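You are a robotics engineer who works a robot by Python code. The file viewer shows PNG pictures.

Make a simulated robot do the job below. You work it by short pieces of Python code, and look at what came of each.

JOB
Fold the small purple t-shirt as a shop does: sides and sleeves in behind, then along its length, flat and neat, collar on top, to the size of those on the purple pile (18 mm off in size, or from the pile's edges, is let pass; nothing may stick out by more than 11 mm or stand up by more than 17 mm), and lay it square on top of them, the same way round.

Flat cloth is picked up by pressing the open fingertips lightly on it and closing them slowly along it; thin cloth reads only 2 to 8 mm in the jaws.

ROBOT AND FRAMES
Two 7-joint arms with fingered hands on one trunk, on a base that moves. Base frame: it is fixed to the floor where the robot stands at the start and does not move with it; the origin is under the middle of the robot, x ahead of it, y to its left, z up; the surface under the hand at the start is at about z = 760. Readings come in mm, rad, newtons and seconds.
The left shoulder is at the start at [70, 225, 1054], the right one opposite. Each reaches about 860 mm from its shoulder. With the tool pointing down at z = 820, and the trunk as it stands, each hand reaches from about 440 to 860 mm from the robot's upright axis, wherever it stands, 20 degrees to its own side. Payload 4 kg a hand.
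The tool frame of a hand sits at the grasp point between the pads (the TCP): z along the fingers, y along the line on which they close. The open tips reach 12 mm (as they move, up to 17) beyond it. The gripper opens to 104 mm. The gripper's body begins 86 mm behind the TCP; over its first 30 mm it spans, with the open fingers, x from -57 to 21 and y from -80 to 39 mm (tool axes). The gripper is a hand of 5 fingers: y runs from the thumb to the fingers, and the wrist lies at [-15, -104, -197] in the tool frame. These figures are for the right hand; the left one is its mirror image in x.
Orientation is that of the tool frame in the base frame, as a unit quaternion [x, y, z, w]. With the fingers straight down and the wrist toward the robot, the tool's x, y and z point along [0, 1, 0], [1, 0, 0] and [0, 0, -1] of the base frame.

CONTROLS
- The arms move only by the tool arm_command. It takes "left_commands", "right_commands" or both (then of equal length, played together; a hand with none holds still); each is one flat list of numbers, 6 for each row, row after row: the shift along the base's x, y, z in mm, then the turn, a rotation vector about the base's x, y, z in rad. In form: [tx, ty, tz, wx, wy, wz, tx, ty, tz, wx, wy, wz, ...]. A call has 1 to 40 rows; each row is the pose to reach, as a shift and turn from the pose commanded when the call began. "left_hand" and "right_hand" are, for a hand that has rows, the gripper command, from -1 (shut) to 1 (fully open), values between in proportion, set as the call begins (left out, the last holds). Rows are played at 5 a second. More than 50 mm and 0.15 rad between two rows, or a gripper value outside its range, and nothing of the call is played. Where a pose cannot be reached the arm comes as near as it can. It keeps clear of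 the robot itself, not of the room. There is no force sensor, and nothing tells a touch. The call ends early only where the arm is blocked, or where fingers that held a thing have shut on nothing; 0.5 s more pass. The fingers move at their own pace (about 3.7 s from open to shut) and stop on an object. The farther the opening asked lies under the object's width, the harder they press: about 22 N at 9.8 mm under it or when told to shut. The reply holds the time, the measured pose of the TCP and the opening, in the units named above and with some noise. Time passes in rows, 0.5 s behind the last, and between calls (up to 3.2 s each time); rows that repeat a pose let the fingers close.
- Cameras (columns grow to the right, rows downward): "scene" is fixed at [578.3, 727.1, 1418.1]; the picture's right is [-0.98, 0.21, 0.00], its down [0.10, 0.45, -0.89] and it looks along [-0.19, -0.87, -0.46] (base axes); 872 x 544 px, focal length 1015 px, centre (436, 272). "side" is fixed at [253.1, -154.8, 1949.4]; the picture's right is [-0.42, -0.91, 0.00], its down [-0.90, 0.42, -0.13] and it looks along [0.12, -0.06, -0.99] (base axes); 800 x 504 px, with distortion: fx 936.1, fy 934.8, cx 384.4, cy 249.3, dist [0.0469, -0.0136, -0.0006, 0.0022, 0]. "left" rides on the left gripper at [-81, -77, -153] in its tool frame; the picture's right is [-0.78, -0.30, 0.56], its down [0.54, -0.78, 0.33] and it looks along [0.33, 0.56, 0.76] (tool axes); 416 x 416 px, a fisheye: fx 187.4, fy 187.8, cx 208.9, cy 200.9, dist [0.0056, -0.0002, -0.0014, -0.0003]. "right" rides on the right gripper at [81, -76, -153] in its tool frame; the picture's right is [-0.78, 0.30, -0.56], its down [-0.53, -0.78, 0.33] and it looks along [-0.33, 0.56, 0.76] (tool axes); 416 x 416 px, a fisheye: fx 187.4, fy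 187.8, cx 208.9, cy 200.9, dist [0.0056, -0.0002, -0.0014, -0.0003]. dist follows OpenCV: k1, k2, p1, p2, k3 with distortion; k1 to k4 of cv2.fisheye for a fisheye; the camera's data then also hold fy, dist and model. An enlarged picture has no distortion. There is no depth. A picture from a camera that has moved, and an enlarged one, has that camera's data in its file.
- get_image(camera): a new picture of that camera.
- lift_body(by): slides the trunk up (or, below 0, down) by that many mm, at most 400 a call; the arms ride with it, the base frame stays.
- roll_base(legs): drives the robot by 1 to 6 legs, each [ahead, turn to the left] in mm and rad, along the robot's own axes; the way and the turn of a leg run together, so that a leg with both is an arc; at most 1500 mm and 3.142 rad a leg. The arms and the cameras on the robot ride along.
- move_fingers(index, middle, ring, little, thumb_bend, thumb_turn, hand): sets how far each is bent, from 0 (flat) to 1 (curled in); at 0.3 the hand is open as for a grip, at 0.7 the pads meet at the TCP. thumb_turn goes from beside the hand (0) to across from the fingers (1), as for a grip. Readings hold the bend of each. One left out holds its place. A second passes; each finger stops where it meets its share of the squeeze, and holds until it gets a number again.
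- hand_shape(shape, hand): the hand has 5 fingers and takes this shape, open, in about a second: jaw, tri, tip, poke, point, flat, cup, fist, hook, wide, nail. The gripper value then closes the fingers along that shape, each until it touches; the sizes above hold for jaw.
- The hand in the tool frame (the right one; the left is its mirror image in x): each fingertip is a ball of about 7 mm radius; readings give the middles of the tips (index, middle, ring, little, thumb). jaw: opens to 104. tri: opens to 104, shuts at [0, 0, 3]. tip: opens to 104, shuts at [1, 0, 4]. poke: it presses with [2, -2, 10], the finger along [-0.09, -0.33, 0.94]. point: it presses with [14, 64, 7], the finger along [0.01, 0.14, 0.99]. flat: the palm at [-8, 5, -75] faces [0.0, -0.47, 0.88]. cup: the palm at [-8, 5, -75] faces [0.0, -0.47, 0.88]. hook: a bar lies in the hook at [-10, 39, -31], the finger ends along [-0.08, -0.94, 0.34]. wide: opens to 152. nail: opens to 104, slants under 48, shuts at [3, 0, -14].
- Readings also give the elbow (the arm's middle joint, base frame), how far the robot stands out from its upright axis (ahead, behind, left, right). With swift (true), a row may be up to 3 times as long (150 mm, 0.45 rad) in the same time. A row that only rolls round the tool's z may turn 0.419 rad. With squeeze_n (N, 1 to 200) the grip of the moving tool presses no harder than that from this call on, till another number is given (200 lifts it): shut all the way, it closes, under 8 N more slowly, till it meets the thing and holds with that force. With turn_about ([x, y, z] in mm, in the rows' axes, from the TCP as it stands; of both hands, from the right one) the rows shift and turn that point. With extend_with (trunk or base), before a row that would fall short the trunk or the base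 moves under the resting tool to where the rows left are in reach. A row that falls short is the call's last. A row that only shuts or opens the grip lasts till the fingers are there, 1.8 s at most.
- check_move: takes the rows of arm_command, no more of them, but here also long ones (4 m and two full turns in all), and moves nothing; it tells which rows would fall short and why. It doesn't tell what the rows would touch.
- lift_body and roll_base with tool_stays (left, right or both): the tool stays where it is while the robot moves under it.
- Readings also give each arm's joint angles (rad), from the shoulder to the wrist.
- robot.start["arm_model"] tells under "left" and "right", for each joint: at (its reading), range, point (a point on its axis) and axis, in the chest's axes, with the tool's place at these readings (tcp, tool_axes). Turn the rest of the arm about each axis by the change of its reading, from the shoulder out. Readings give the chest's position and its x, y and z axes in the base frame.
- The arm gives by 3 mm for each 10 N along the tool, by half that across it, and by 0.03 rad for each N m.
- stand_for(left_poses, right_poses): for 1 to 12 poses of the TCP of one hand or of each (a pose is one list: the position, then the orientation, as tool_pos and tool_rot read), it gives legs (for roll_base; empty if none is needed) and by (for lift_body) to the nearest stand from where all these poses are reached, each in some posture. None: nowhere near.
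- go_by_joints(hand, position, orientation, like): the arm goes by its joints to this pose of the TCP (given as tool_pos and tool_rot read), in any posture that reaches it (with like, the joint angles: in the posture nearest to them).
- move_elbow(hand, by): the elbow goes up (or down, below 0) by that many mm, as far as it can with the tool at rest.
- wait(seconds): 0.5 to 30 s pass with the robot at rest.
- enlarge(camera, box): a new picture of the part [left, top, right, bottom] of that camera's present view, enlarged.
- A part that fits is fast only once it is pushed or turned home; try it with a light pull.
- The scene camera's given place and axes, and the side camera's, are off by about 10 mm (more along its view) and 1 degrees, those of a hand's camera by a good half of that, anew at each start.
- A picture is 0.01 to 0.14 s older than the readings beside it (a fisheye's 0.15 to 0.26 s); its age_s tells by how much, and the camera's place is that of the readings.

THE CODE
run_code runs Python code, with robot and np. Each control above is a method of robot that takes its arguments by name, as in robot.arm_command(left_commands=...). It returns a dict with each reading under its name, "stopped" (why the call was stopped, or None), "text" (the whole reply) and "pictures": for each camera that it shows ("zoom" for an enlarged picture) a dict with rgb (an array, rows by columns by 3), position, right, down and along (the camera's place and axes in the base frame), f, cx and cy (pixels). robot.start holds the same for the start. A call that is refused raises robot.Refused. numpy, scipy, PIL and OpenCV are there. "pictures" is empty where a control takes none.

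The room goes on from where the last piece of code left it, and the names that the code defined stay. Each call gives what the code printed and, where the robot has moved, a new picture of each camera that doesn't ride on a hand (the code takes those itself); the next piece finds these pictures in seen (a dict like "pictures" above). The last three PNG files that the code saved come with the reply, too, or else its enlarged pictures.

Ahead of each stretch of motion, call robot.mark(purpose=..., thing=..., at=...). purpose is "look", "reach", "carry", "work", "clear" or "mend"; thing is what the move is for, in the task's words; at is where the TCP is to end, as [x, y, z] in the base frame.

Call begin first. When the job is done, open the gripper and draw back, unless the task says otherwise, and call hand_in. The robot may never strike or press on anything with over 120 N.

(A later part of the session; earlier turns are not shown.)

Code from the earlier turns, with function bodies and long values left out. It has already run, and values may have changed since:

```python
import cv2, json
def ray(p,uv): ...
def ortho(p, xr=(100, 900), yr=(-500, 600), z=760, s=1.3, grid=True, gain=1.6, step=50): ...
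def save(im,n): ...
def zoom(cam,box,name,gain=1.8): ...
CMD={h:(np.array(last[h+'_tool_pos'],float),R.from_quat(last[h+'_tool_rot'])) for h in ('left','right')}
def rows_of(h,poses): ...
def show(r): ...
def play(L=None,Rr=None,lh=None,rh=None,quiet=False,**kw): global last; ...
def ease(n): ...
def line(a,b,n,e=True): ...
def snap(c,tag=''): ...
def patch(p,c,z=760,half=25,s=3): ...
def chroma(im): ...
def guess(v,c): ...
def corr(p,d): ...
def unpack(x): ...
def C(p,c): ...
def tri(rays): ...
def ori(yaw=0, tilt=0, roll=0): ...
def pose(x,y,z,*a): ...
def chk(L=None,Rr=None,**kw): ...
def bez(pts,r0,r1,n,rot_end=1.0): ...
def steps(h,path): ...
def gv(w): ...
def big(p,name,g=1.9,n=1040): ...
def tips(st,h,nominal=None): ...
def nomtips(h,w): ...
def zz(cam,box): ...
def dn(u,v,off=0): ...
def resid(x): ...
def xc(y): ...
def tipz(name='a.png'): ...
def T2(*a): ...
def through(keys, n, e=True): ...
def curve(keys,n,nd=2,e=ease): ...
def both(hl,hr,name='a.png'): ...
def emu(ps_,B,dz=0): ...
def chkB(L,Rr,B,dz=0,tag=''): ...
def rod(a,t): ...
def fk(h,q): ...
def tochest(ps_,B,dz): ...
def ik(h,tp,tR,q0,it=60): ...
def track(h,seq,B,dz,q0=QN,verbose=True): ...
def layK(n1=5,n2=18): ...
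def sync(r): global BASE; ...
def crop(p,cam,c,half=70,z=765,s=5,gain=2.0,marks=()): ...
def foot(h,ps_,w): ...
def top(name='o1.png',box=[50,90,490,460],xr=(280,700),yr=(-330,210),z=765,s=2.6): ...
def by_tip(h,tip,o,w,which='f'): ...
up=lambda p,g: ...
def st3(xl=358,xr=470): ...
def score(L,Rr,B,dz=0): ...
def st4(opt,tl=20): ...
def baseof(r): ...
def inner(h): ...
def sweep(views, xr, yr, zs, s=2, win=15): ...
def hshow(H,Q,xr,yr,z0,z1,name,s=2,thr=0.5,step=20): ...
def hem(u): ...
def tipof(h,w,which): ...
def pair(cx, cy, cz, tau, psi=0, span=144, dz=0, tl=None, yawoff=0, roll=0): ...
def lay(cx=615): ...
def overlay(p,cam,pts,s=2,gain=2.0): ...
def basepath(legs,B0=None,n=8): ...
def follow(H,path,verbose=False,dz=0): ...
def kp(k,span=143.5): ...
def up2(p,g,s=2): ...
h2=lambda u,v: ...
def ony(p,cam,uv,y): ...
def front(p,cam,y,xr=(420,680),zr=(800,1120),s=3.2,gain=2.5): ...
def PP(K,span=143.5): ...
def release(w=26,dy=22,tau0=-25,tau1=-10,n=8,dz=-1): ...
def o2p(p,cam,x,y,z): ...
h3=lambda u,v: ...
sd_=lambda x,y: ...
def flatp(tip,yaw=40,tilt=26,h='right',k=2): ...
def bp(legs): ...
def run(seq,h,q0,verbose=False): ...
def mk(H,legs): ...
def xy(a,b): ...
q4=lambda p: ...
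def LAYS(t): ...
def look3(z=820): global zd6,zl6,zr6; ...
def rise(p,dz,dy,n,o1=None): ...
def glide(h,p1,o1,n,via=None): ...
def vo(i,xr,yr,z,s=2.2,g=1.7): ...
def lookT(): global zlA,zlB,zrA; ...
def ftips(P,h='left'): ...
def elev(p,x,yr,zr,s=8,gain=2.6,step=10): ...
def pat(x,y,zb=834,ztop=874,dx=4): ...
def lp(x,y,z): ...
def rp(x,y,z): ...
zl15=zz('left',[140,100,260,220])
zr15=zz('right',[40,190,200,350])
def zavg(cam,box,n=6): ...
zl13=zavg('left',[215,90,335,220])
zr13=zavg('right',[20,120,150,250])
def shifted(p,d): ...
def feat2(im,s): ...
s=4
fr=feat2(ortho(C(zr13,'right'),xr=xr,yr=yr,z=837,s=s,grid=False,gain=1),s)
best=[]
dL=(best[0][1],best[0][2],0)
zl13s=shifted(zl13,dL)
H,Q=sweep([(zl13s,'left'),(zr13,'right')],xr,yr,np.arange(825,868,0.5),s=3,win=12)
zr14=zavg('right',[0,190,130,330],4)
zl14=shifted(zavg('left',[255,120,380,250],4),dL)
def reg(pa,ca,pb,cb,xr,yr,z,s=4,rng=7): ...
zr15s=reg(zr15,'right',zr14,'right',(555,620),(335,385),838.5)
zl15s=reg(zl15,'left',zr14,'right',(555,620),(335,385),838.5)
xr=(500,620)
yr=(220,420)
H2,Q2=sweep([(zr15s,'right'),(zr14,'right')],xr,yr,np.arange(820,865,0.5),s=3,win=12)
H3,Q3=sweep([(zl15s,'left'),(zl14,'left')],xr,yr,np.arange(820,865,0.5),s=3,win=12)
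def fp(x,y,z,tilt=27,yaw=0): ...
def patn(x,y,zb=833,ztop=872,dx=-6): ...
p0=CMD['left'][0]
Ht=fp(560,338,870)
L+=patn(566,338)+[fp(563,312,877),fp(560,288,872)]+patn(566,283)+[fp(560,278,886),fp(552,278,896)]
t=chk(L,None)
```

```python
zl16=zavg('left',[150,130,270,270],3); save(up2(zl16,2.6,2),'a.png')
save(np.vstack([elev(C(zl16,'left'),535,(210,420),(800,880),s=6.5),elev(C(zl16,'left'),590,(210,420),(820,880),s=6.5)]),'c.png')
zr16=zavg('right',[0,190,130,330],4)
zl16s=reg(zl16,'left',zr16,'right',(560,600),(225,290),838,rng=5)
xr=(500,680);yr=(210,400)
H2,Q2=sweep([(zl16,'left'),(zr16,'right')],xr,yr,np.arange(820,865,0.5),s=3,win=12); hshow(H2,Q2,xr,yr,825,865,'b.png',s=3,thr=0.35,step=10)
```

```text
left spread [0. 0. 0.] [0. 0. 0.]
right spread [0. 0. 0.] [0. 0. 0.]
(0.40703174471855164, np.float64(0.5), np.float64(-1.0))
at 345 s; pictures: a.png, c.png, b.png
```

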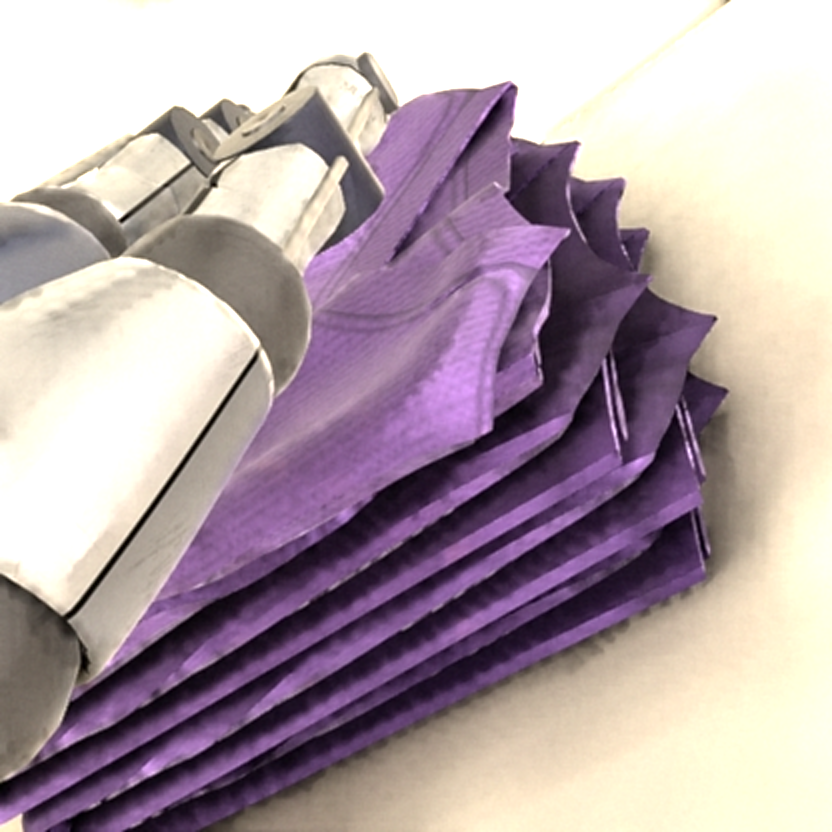

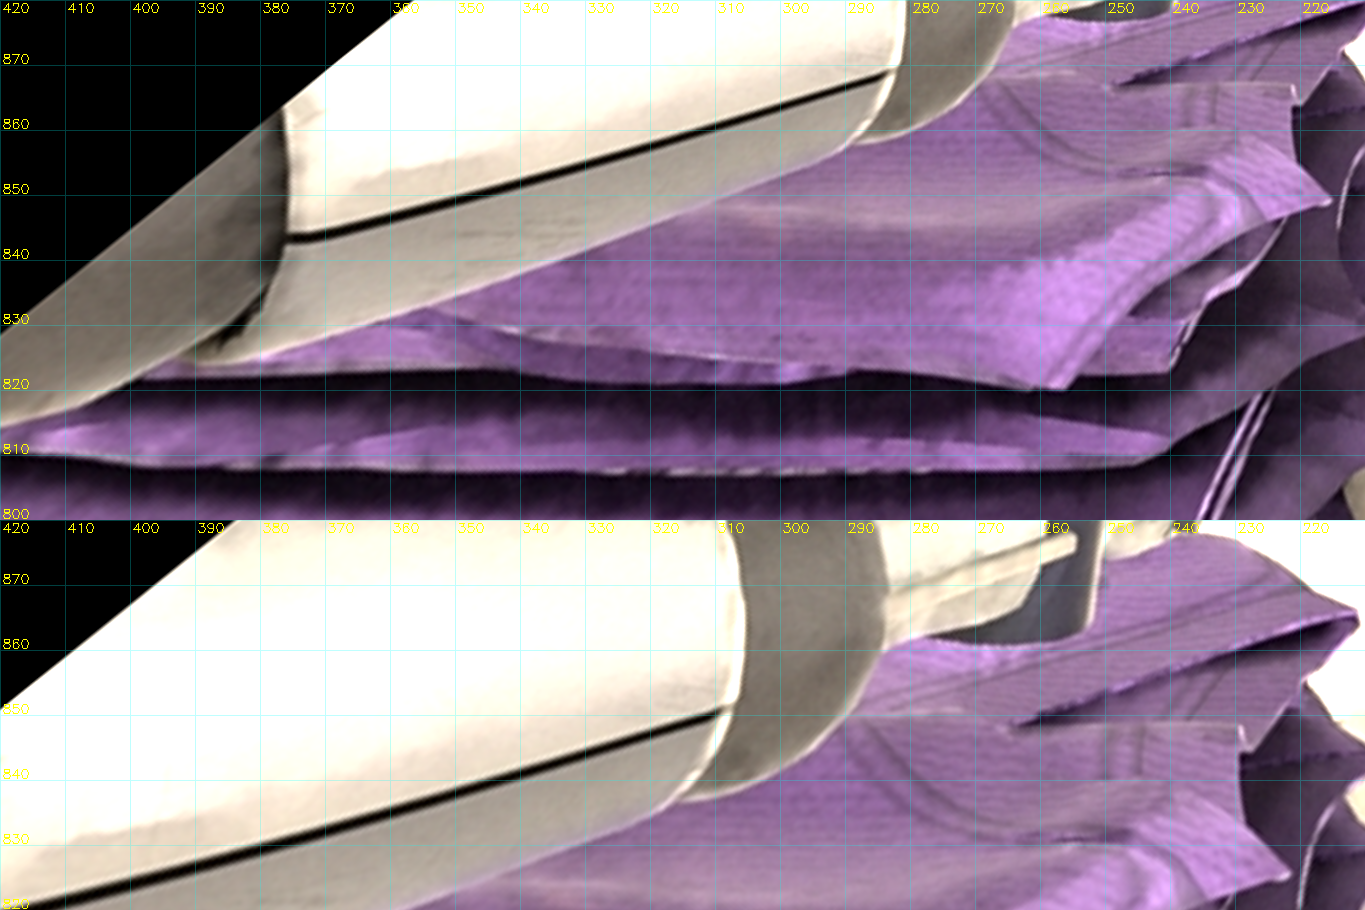

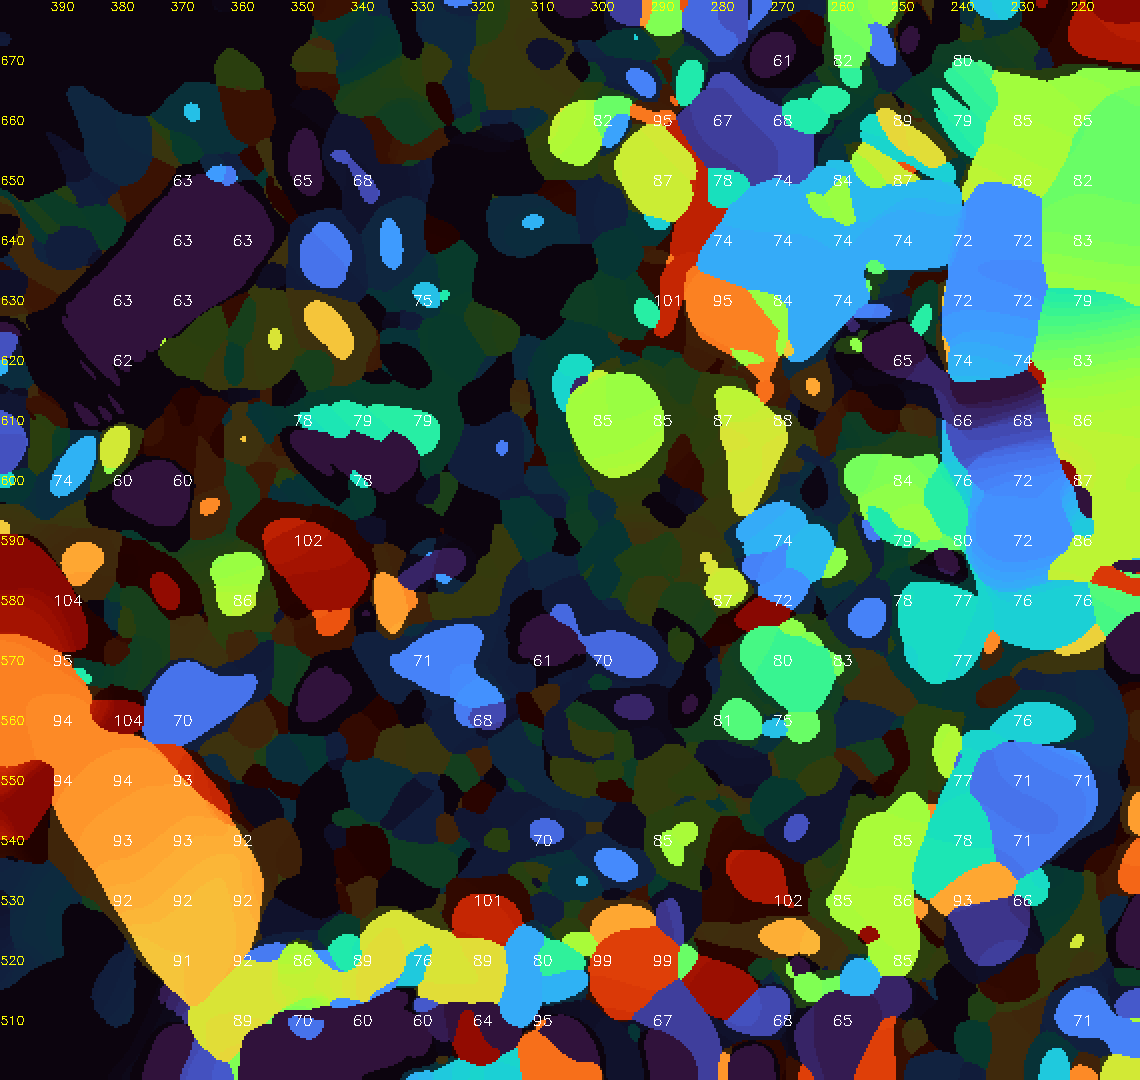

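```python
zc1=zavg('right',[90,185,150,260],4); zc2=zavg('right',[40,265,110,325],4); zd8=zz('side',[0,240,60,345])
save(np.hstack([ortho(C(zc1,'right'),xr=(650,740),yr=(200,290),z=835,s=9,gain=2.8,step=10),ortho(C(zc2,'right'),xr=(500,590),yr=(200,290),z=830,s=9,gain=2.8,step=10)]),'a.png')
save(ortho(C(zd8,'side'),xr=(500,590),yr=(200,290),z=830,s=9,gain=2.4,step=10),'b.png')
```

```text
right spread [0. 0. 0.] [0. 0. 0.]
right spread [0. 0. 0.] [0. 0. 0.]
at 345 s; pictures: a.png, b.png
```

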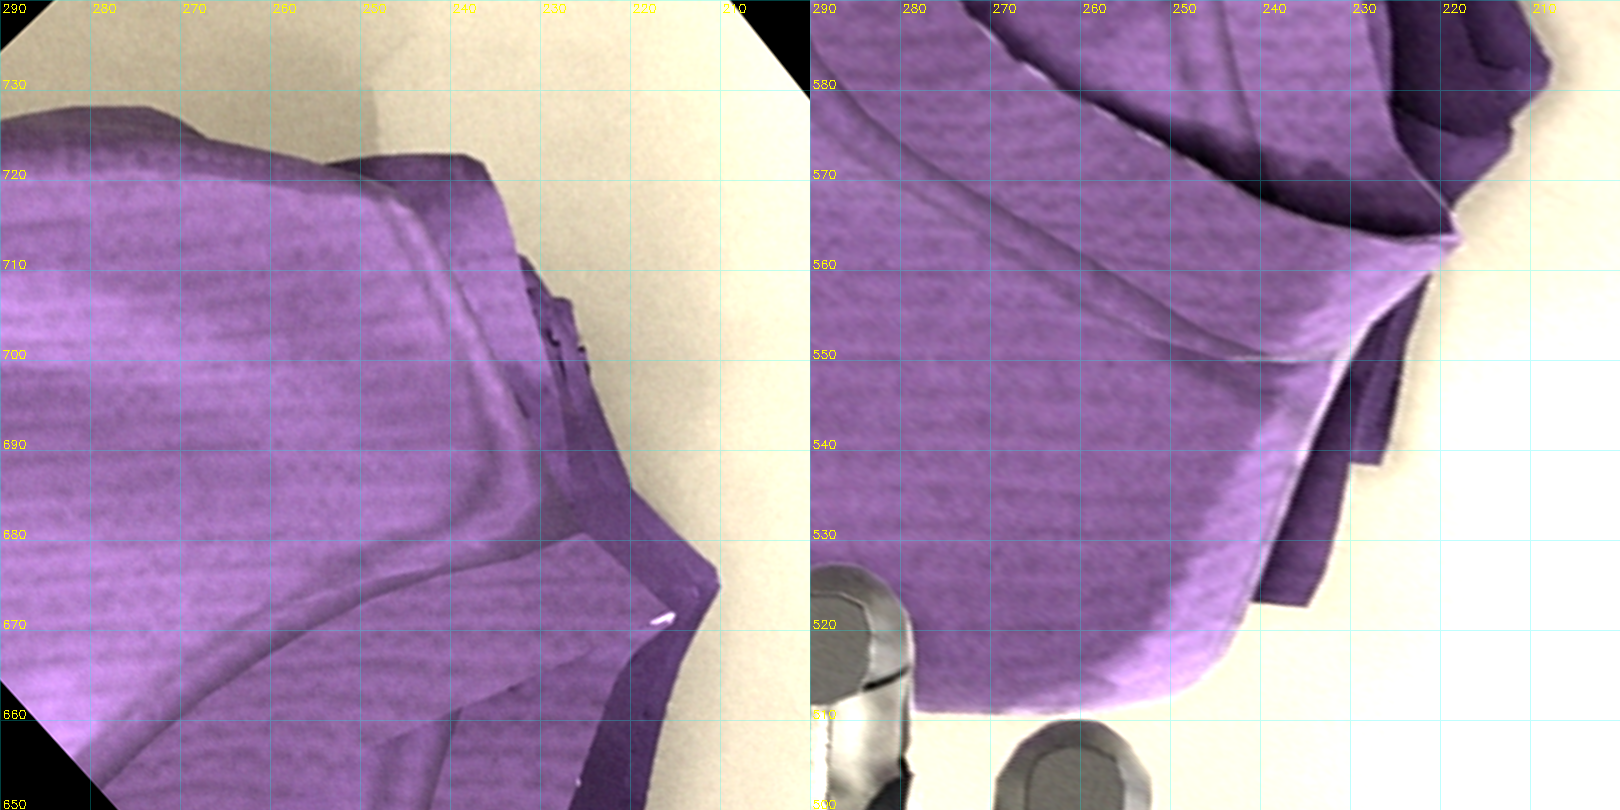

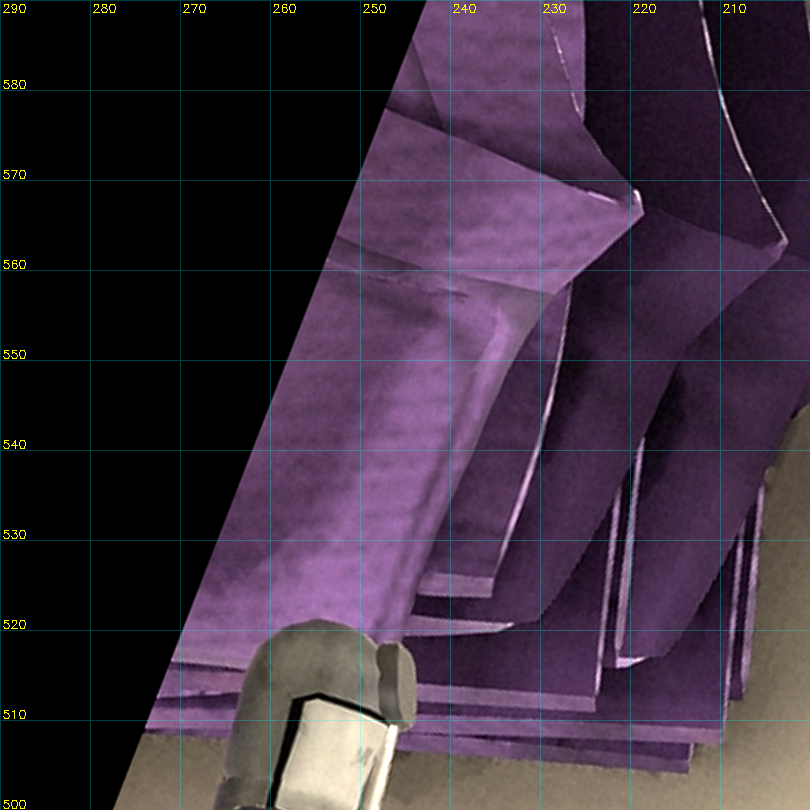

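```python
def fp(x,y,z,tilt=23,yaw=0): return flatp((x,y,z),yaw,tilt,'left',1)
p0=CMD['left'][0]; Ht=fp(728,335,870)
L=bez([p0,p0*0.4+Ht[0]*0.6+[0,0,10],Ht[0]+[0,0,25],Ht[0]],CMD['left'][1],Ht[1],8)
print(np.round([ftips(p)[1] for p in L]))
L+=[fp(728,335,860),fp(726.5,335,853),fp(724,335,847),fp(722,335,842),fp(721,335,840),fp(721,335,840),fp(721,335,847),fp(721,335,860)]
p1=L[-1][0]
L+=bez([p1,p1+[0,0,70],(540,460,890),(455,515,865)],L[-1][1],ori(-8,18),11)
print(np.round([ftips(p)[1] for p in L[-11:]]))
print(len(L),steps('left',L)); t=chk(L,None)
if t.startswith('every'):
    robot.mark(purpose='work',thing='pat the far edge of the folded purple t-shirt flat',at=[float(v) for v in fp(721,335,840)[0]])
    r=play(L[:16],None,quiet=True)
    robot.mark(purpose='clear',thing='folded purple t-shirt on the pile: draw the left hand back',at=[455.,515.,865.])
    r=play(L[16:],None)
    hl=snap('left','pat4'); hr=snap('right','pat4'); both(hl,hr,'a.png'); print(np.round(C(hl,'left')['position']))
    zr12=zz('right',[0,110,150,330])
    save(ortho(C(zr12,'right'),xr=(480,760),yr=(180,490),z=840,s=2.8,gain=2.3,step=20),'b.png')
```

```text
[[567. 283. 895.]
 [588. 290. 894.]
 [615. 298. 894.]
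 [644. 308. 893.]
 [673. 317. 891.]
 [699. 326. 888.]
 [719. 332. 882.]
 [728. 335. 870.]]
[[720. 337. 875.]
 [713. 346. 893.]
 [700. 363. 907.]
 [683. 385. 917.]
 [664. 409. 923.]
 [642. 433. 926.]
 [620. 456. 926.]
 [599. 476. 923.]
 [579. 493. 920.]
 [562. 505. 915.]
 [549. 513. 912.]]
27 (np.float64(34.1), 0.019)
every row is in reach
left fingertips at the last pose, as now bent (base frame): [[535.0, 493.0, 919.0], [547.0, 512.0, 911.0], [543.0, 536.0, 918.0], [522.0, 561.0, 924.0], [488.0, 470.0, 929.0]]
left pos [454.5 515.6 866.3] err [-0.5  0.6  1.3] [-0.004 -0.002  0.   ] w 0.0 q [1.963, 0.88, -2.201, 1.993, 0.937, -0.311, 0.864] elb [24.0, 645.0, 1132.0]
right pos [729.6 170.6 960.8] err [-0.4  0.6  0.8] [0.001 0.001 0.001] w 101.8 q [1.773, 0.965, -1.51, 1.62, 1.304, -1.6, 1.1] elb [569.0, -138.0, 1100.0]
stopped None clock 350.9 chest [67.9, 100.9, 1062.9]
[334. 458. 982.]
at 351 s; pictures: scene, side, a.png, b.png
```

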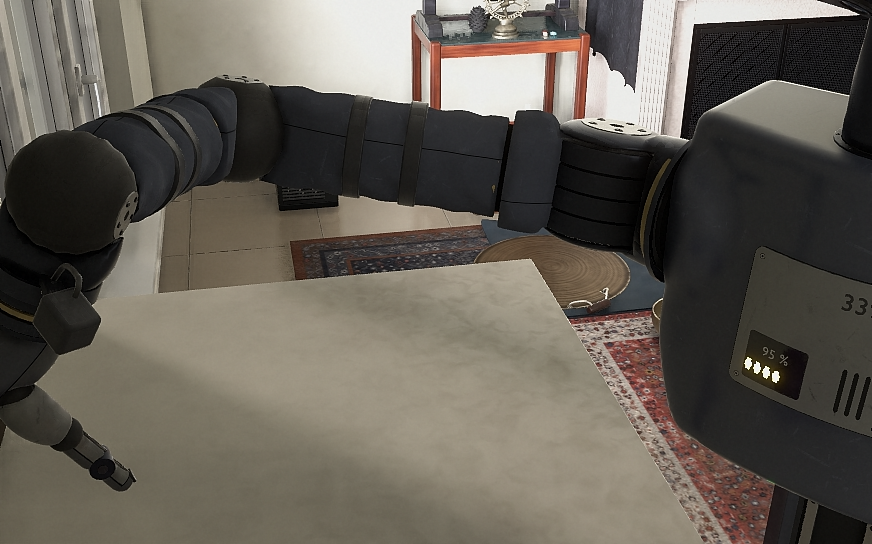

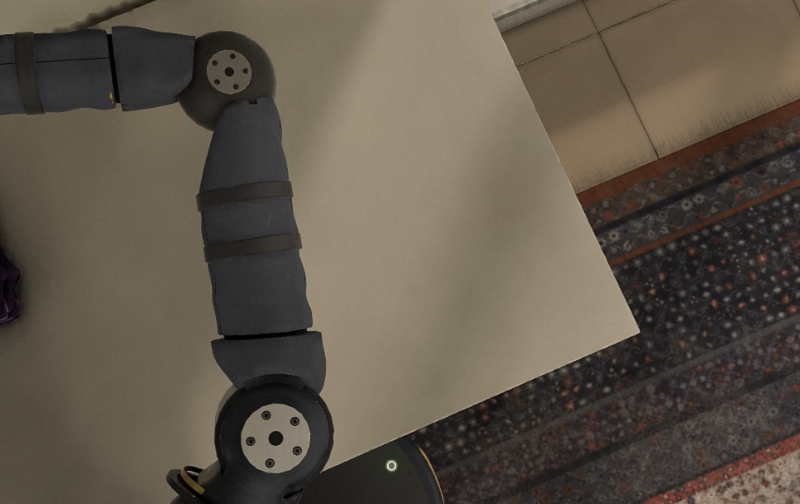

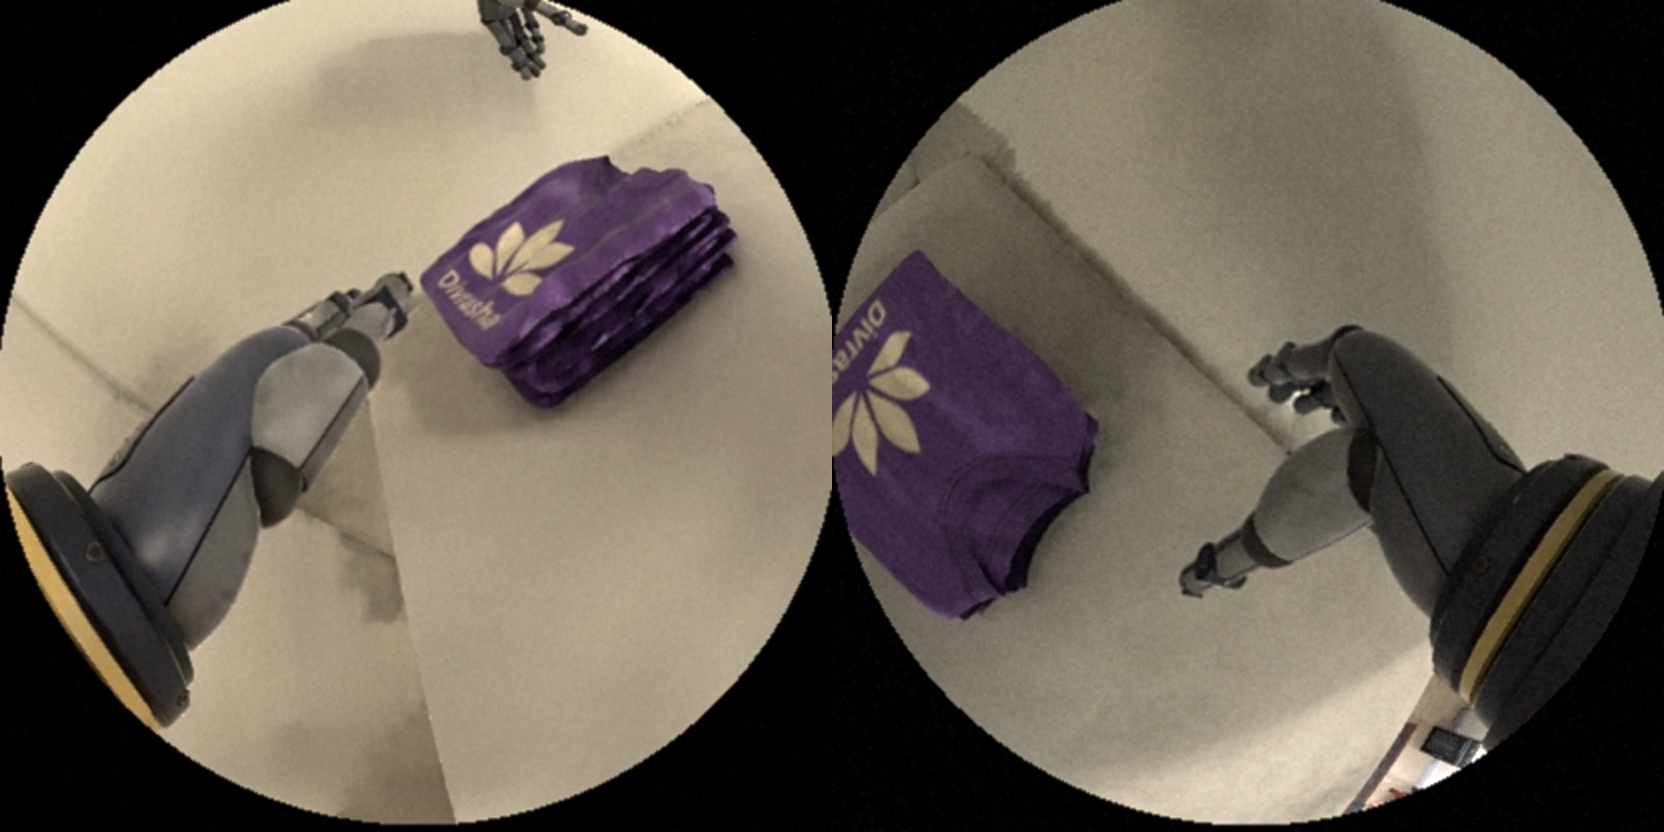

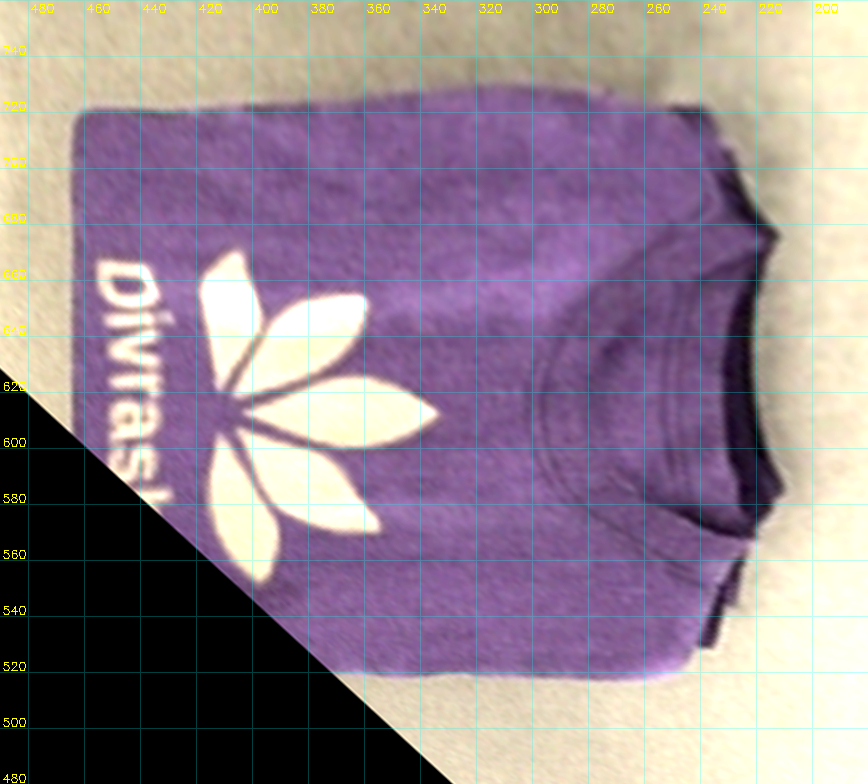

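```python
zl17=zavg('left',[205,65,375,215],4); save(up2(zl17,2.4,2),'a.png')
zr17=zavg('right',[0,120,150,320],4)
zl17s=reg(zl17,'left',zr17,'right',(600,640),(395,455),837,rng=8)
xr=(500,745);yr=(205,470)
H,Q=sweep([(zl17s,'left'),(zr17,'right')],xr,yr,np.arange(822,866,0.5),s=2.5,win=12); hshow(H,Q,xr,yr,825,865,'b.png',s=2.5,thr=0.35,step=10)
save(np.vstack([elev(C(zl17s,'left'),715,(205,470),(820,870),s=6),elev(C(zl17s,'left'),530,(205,470),(780,870),s=6)]),'c.png')
```

```text
left spread [0. 0. 0.] [0. 0. 0.]
right spread [0. 0. 0.] [0. 0. 0.]
(0.4851904511451721, np.float64(2.0), np.float64(0.5))
at 351 s; pictures: a.png, b.png, c.png
```

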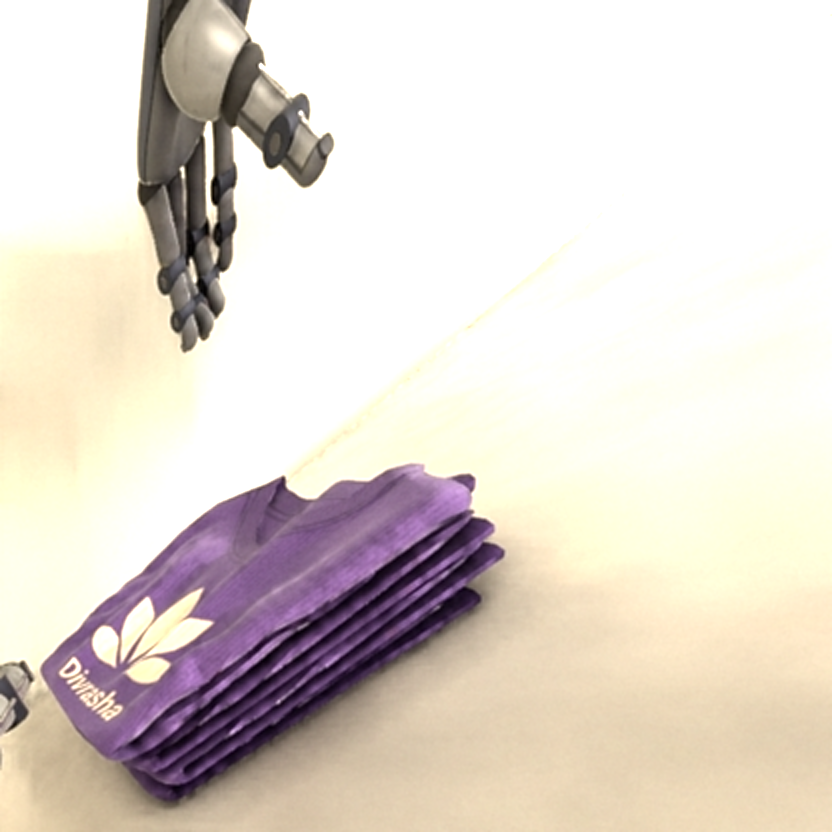

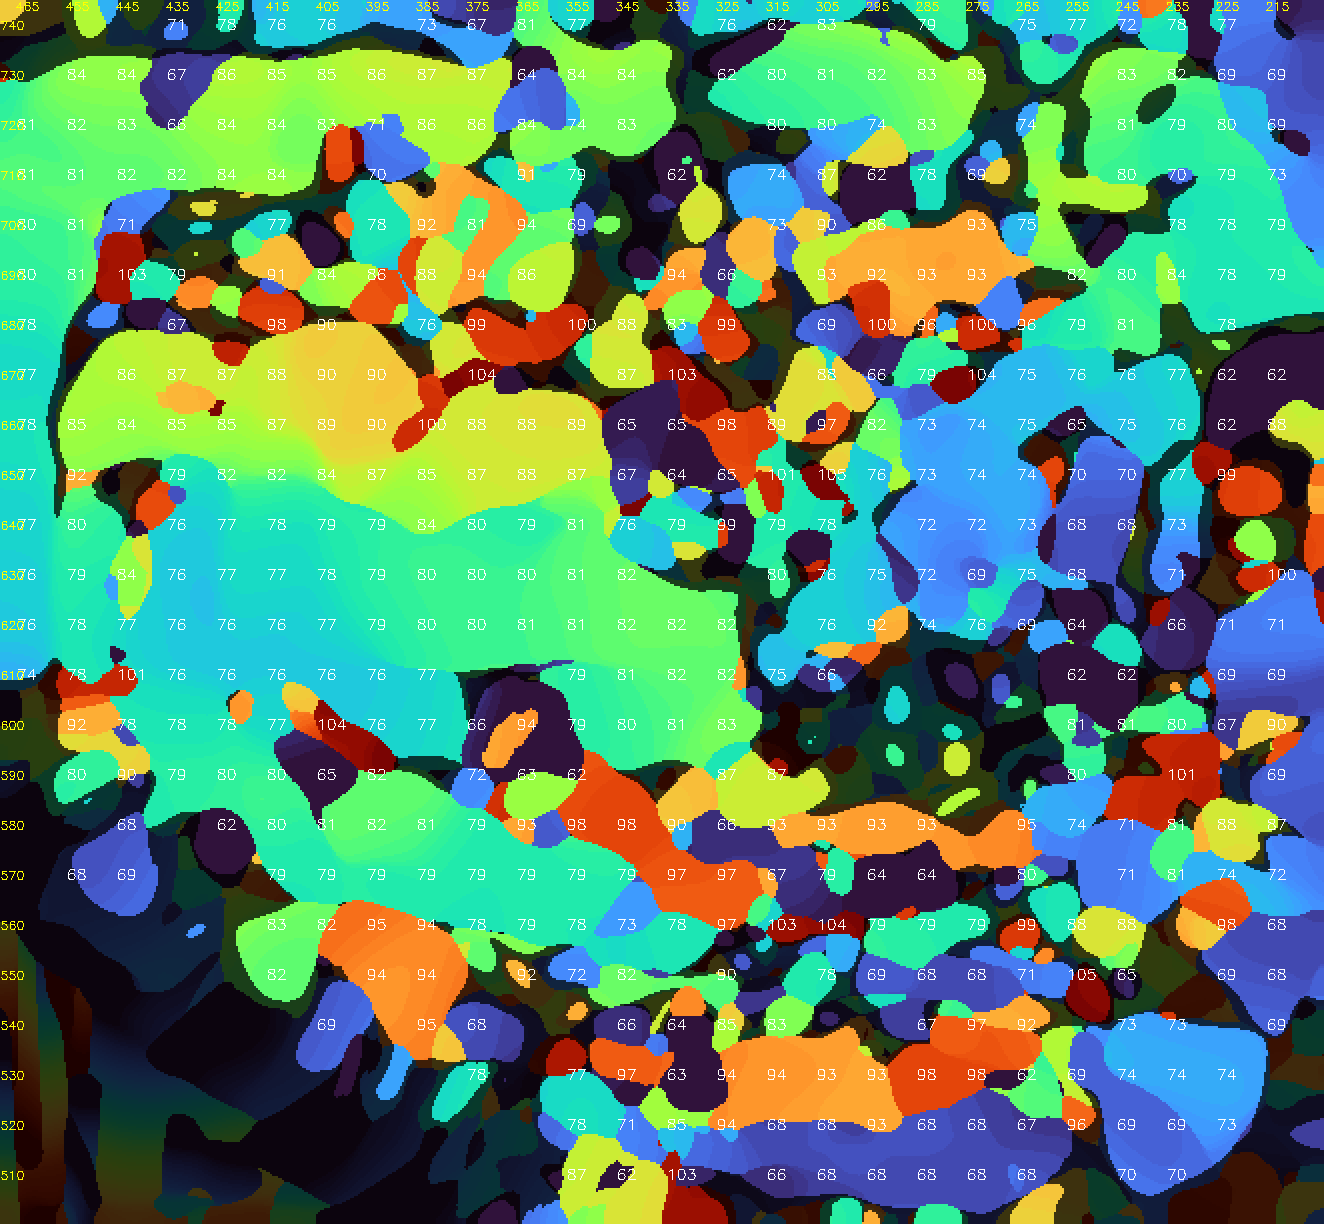

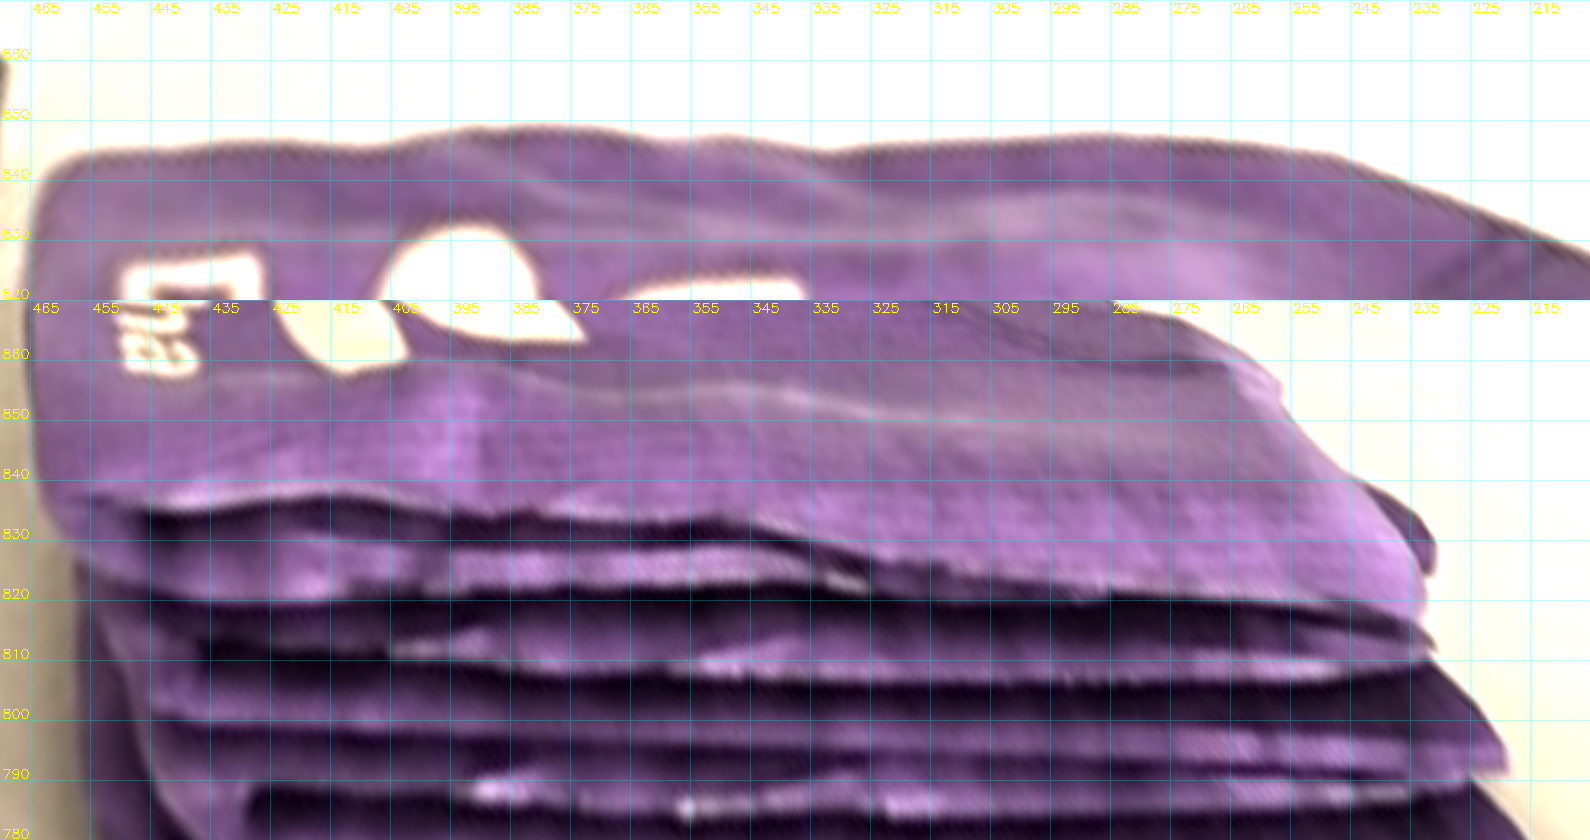

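```python
def fp(x,y,z,tilt=27,yaw=0): return flatp((x,y,z),yaw,tilt,'left',1)
o2=ori(-20,-17,4)
def rm(x,y,z): return (np.array([x,y,z],float)-o2.apply([-11,59,4]),o2)
p0=CMD['left'][0]; Ht=fp(560,402,872)
L=bez([p0,Ht[0]+[0,40,50],Ht[0]+[0,3,30],Ht[0]],CMD['left'][1],Ht[1],8,0.8)
L+=patn(565,402,zb=835,dx=-5)[:-1]
p1=L[-1][0]
L+=bez([p1,p1+[0,0,60],(460,470,870),(440,520,880)],L[-1][1],ori(-8,18),9)
pr0=CMD['right'][0]; A=rm(745,237,828)
Rr=bez([pr0,pr0+[-10,50,-20],A[0]+[6,0,60],A[0]],CMD['right'][1],o2,9,0.8)
Rr+=[rm(745-29*v,237+11*v,828+0.5*v) for v in ease(7)]+[rm(716,248,828.5)]
Rr+=[rm(716+28*v,248-6*v,828.5) for v in ease(4)]
p1=Rr[-1][0]
Rr+=bez([p1,p1+[10,-5,70],(725,200,950),(725,165,960)],o2,ori(5,-12),9)
while len(L)<len(Rr): L.append(L[-1])
print(len(L),len(Rr),steps('left',L),steps('right',Rr))
print(np.round([p[0]+p[1].apply([-11,59,4]) for p in Rr])); print(np.round(Rr[16][0]+o2.apply(nomtips('right',104))))
t=chk(L,Rr)
```

```text
30 30 (np.float64(24.6), 0.042) (np.float64(23.5), 0.089)
[[785. 175. 939.]
 [781. 186. 932.]
 [776. 198. 922.]
 [769. 211. 908.]
 [761. 222. 892.]
 [754. 230. 873.]
 [749. 234. 855.]
 [746. 236. 839.]
 [745. 237. 828.]
 [742. 238. 828.]
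 [738. 240. 828.]
 [733. 241. 828.]
 [728. 244. 828.]
 [723. 245. 828.]
 [719. 247. 828.]
 [716. 248. 828.]
 [716. 248. 828.]
 [722. 247. 828.]
 [730. 245. 828.]
 [738. 243. 828.]
 [744. 242. 828.]
 [747. 242. 840.]
 [751. 240. 857.]
 [756. 234. 875.]
 [763. 225. 894.]
 [769. 211. 910.]
 [775. 196. 924.]
 [779. 181. 933.]
 [782. 168. 940.]
 [783. 159. 944.]]
[[722. 264. 830.]
 [716. 248. 828.]
 [712. 232. 831.]
 [712. 215. 841.]
 [613. 295. 865.]]
every row is in reach
left fingertips at the last pose, as now bent (base frame): [[520.0, 498.0, 934.0], [533.0, 517.0, 927.0], [528.0, 541.0, 933.0], [507.0, 566.0, 939.0], [473.0, 475.0, 944.0]]
right fingertips at the last pose, as now bent (base frame): [[781.0, 176.0, 945.0], [782.0, 159.0, 944.0], [785.0, 143.0, 948.0], [786.0, 127.0, 967.0], [666.0, 160.0, 971.0]]
at 351 s; pictures: scene, side
```

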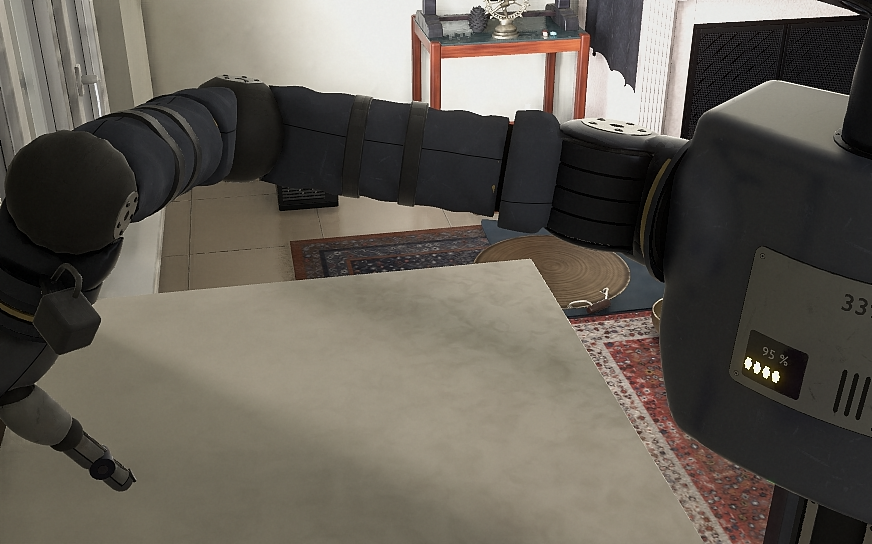

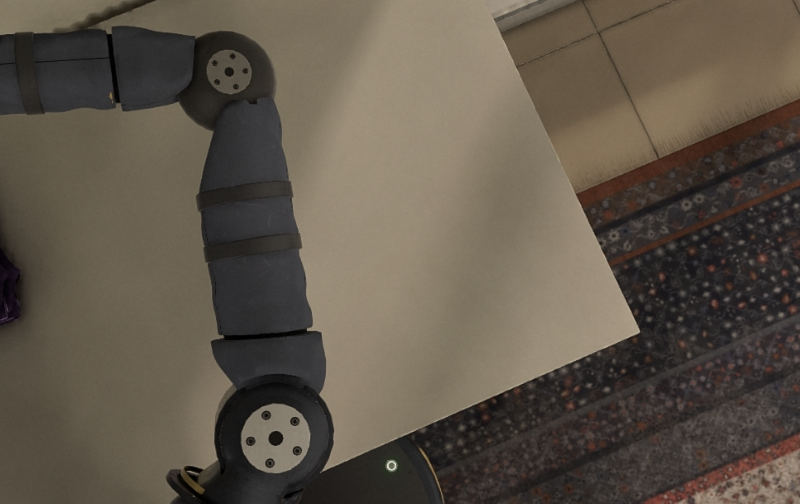

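```python
A=rm(745,237,826.5)
Rr=bez([pr0,pr0+[-10,50,-20],A[0]+[6,0,60],A[0]],CMD['right'][1],o2,9,0.8)
Rr+=[rm(745-29*v,237+11*v,826.5+0.7*v) for v in ease(7)]+[rm(716,248,827.2)]
Rr+=[rm(716+28*v,248-6*v,827.2+2*v) for v in ease(4)]
p1=Rr[-1][0]
Rr+=bez([p1,p1+[10,-5,70],(725,200,950),(725,165,960)],o2,ori(5,-12),9)
t=chk(L,Rr)
if t.startswith('every'):
    robot.mark(purpose='work',thing='tuck in the far hem corner and pat the near side of the folded purple t-shirt',at=[float(v) for v in Rr[16][0]])
    r=play(L[:21],Rr[:21],quiet=True)
    robot.mark(purpose='clear',thing='folded purple t-shirt on the pile: draw both hands back',at=[725.,165.,960.])
    r=play(L[21:],Rr[21:])
    zl17=zavg('left',[215,75,375,215],4); zr17=zavg('right',[0,115,150,320],4); zc1=zavg('right',[85,180,150,260],3)
    save(up2(zl17,2.4,2),'a.png')
    save(np.hstack([ortho(C(zr17,'right'),xr=(480,760),yr=(180,490),z=838,s=2.9,gain=2.3,step=20)[:810],ortho(C(zc1,'right'),xr=(650,740),yr=(200,290),z=835,s=9,gain=2.8,step=10)]),'b.png')
    zl17s=reg(zl17,'left',zr17,'right',(600,640),(395,455),837,rng=8); print(np.round(C(zl17s,'left')['position']))
    save(np.vstack([elev(C(zl17s,'left'),715,(200,470),(820,870),s=6),elev(C(zl17s,'left'),535,(200,470),(780,870),s=6)]),'c.png')
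```

```text
every row is in reach
left fingertips at the last pose, as now bent (base frame): [[520.0, 498.0, 934.0], [533.0, 517.0, 927.0], [528.0, 541.0, 933.0], [507.0, 566.0, 939.0], [473.0, 475.0, 944.0]]
right fingertips at the last pose, as now bent (base frame): [[781.0, 176.0, 945.0], [782.0, 159.0, 944.0], [785.0, 143.0, 948.0], [786.0, 127.0, 967.0], [666.0, 160.0, 971.0]]
left pos [439.5 520.4 881. ] err [-0.5  0.4  1. ] [-0.001 -0.002  0.003] w 0.0 q [2.016, 0.935, -2.21, 2.033, 1.056, -0.328, 0.747] elb [4.0, 645.0, 1136.0]
right pos [724.1 165.2 960.7] err [-0.9  0.2  0.7] [ 0.002 -0.004 -0.001] w 101.8 q [1.796, 0.979, -1.536, 1.653, 1.306, -1.616, 1.171] elb [567.0, -143.0, 1103.0]
stopped None clock 357.6 chest [67.9, 100.4, 1062.4]
left spread [0. 0. 0.] [0. 0. 0.]
right spread [0. 0. 0.] [0. 0. 0.]
right spread [0. 0. 0.] [0. 0. 0.]
(0.5177742838859558, np.float64(-1.0), np.float64(-3.0))
[318. 459. 996.]
at 358 s; pictures: scene, side, a.png, b.png, c.png
```

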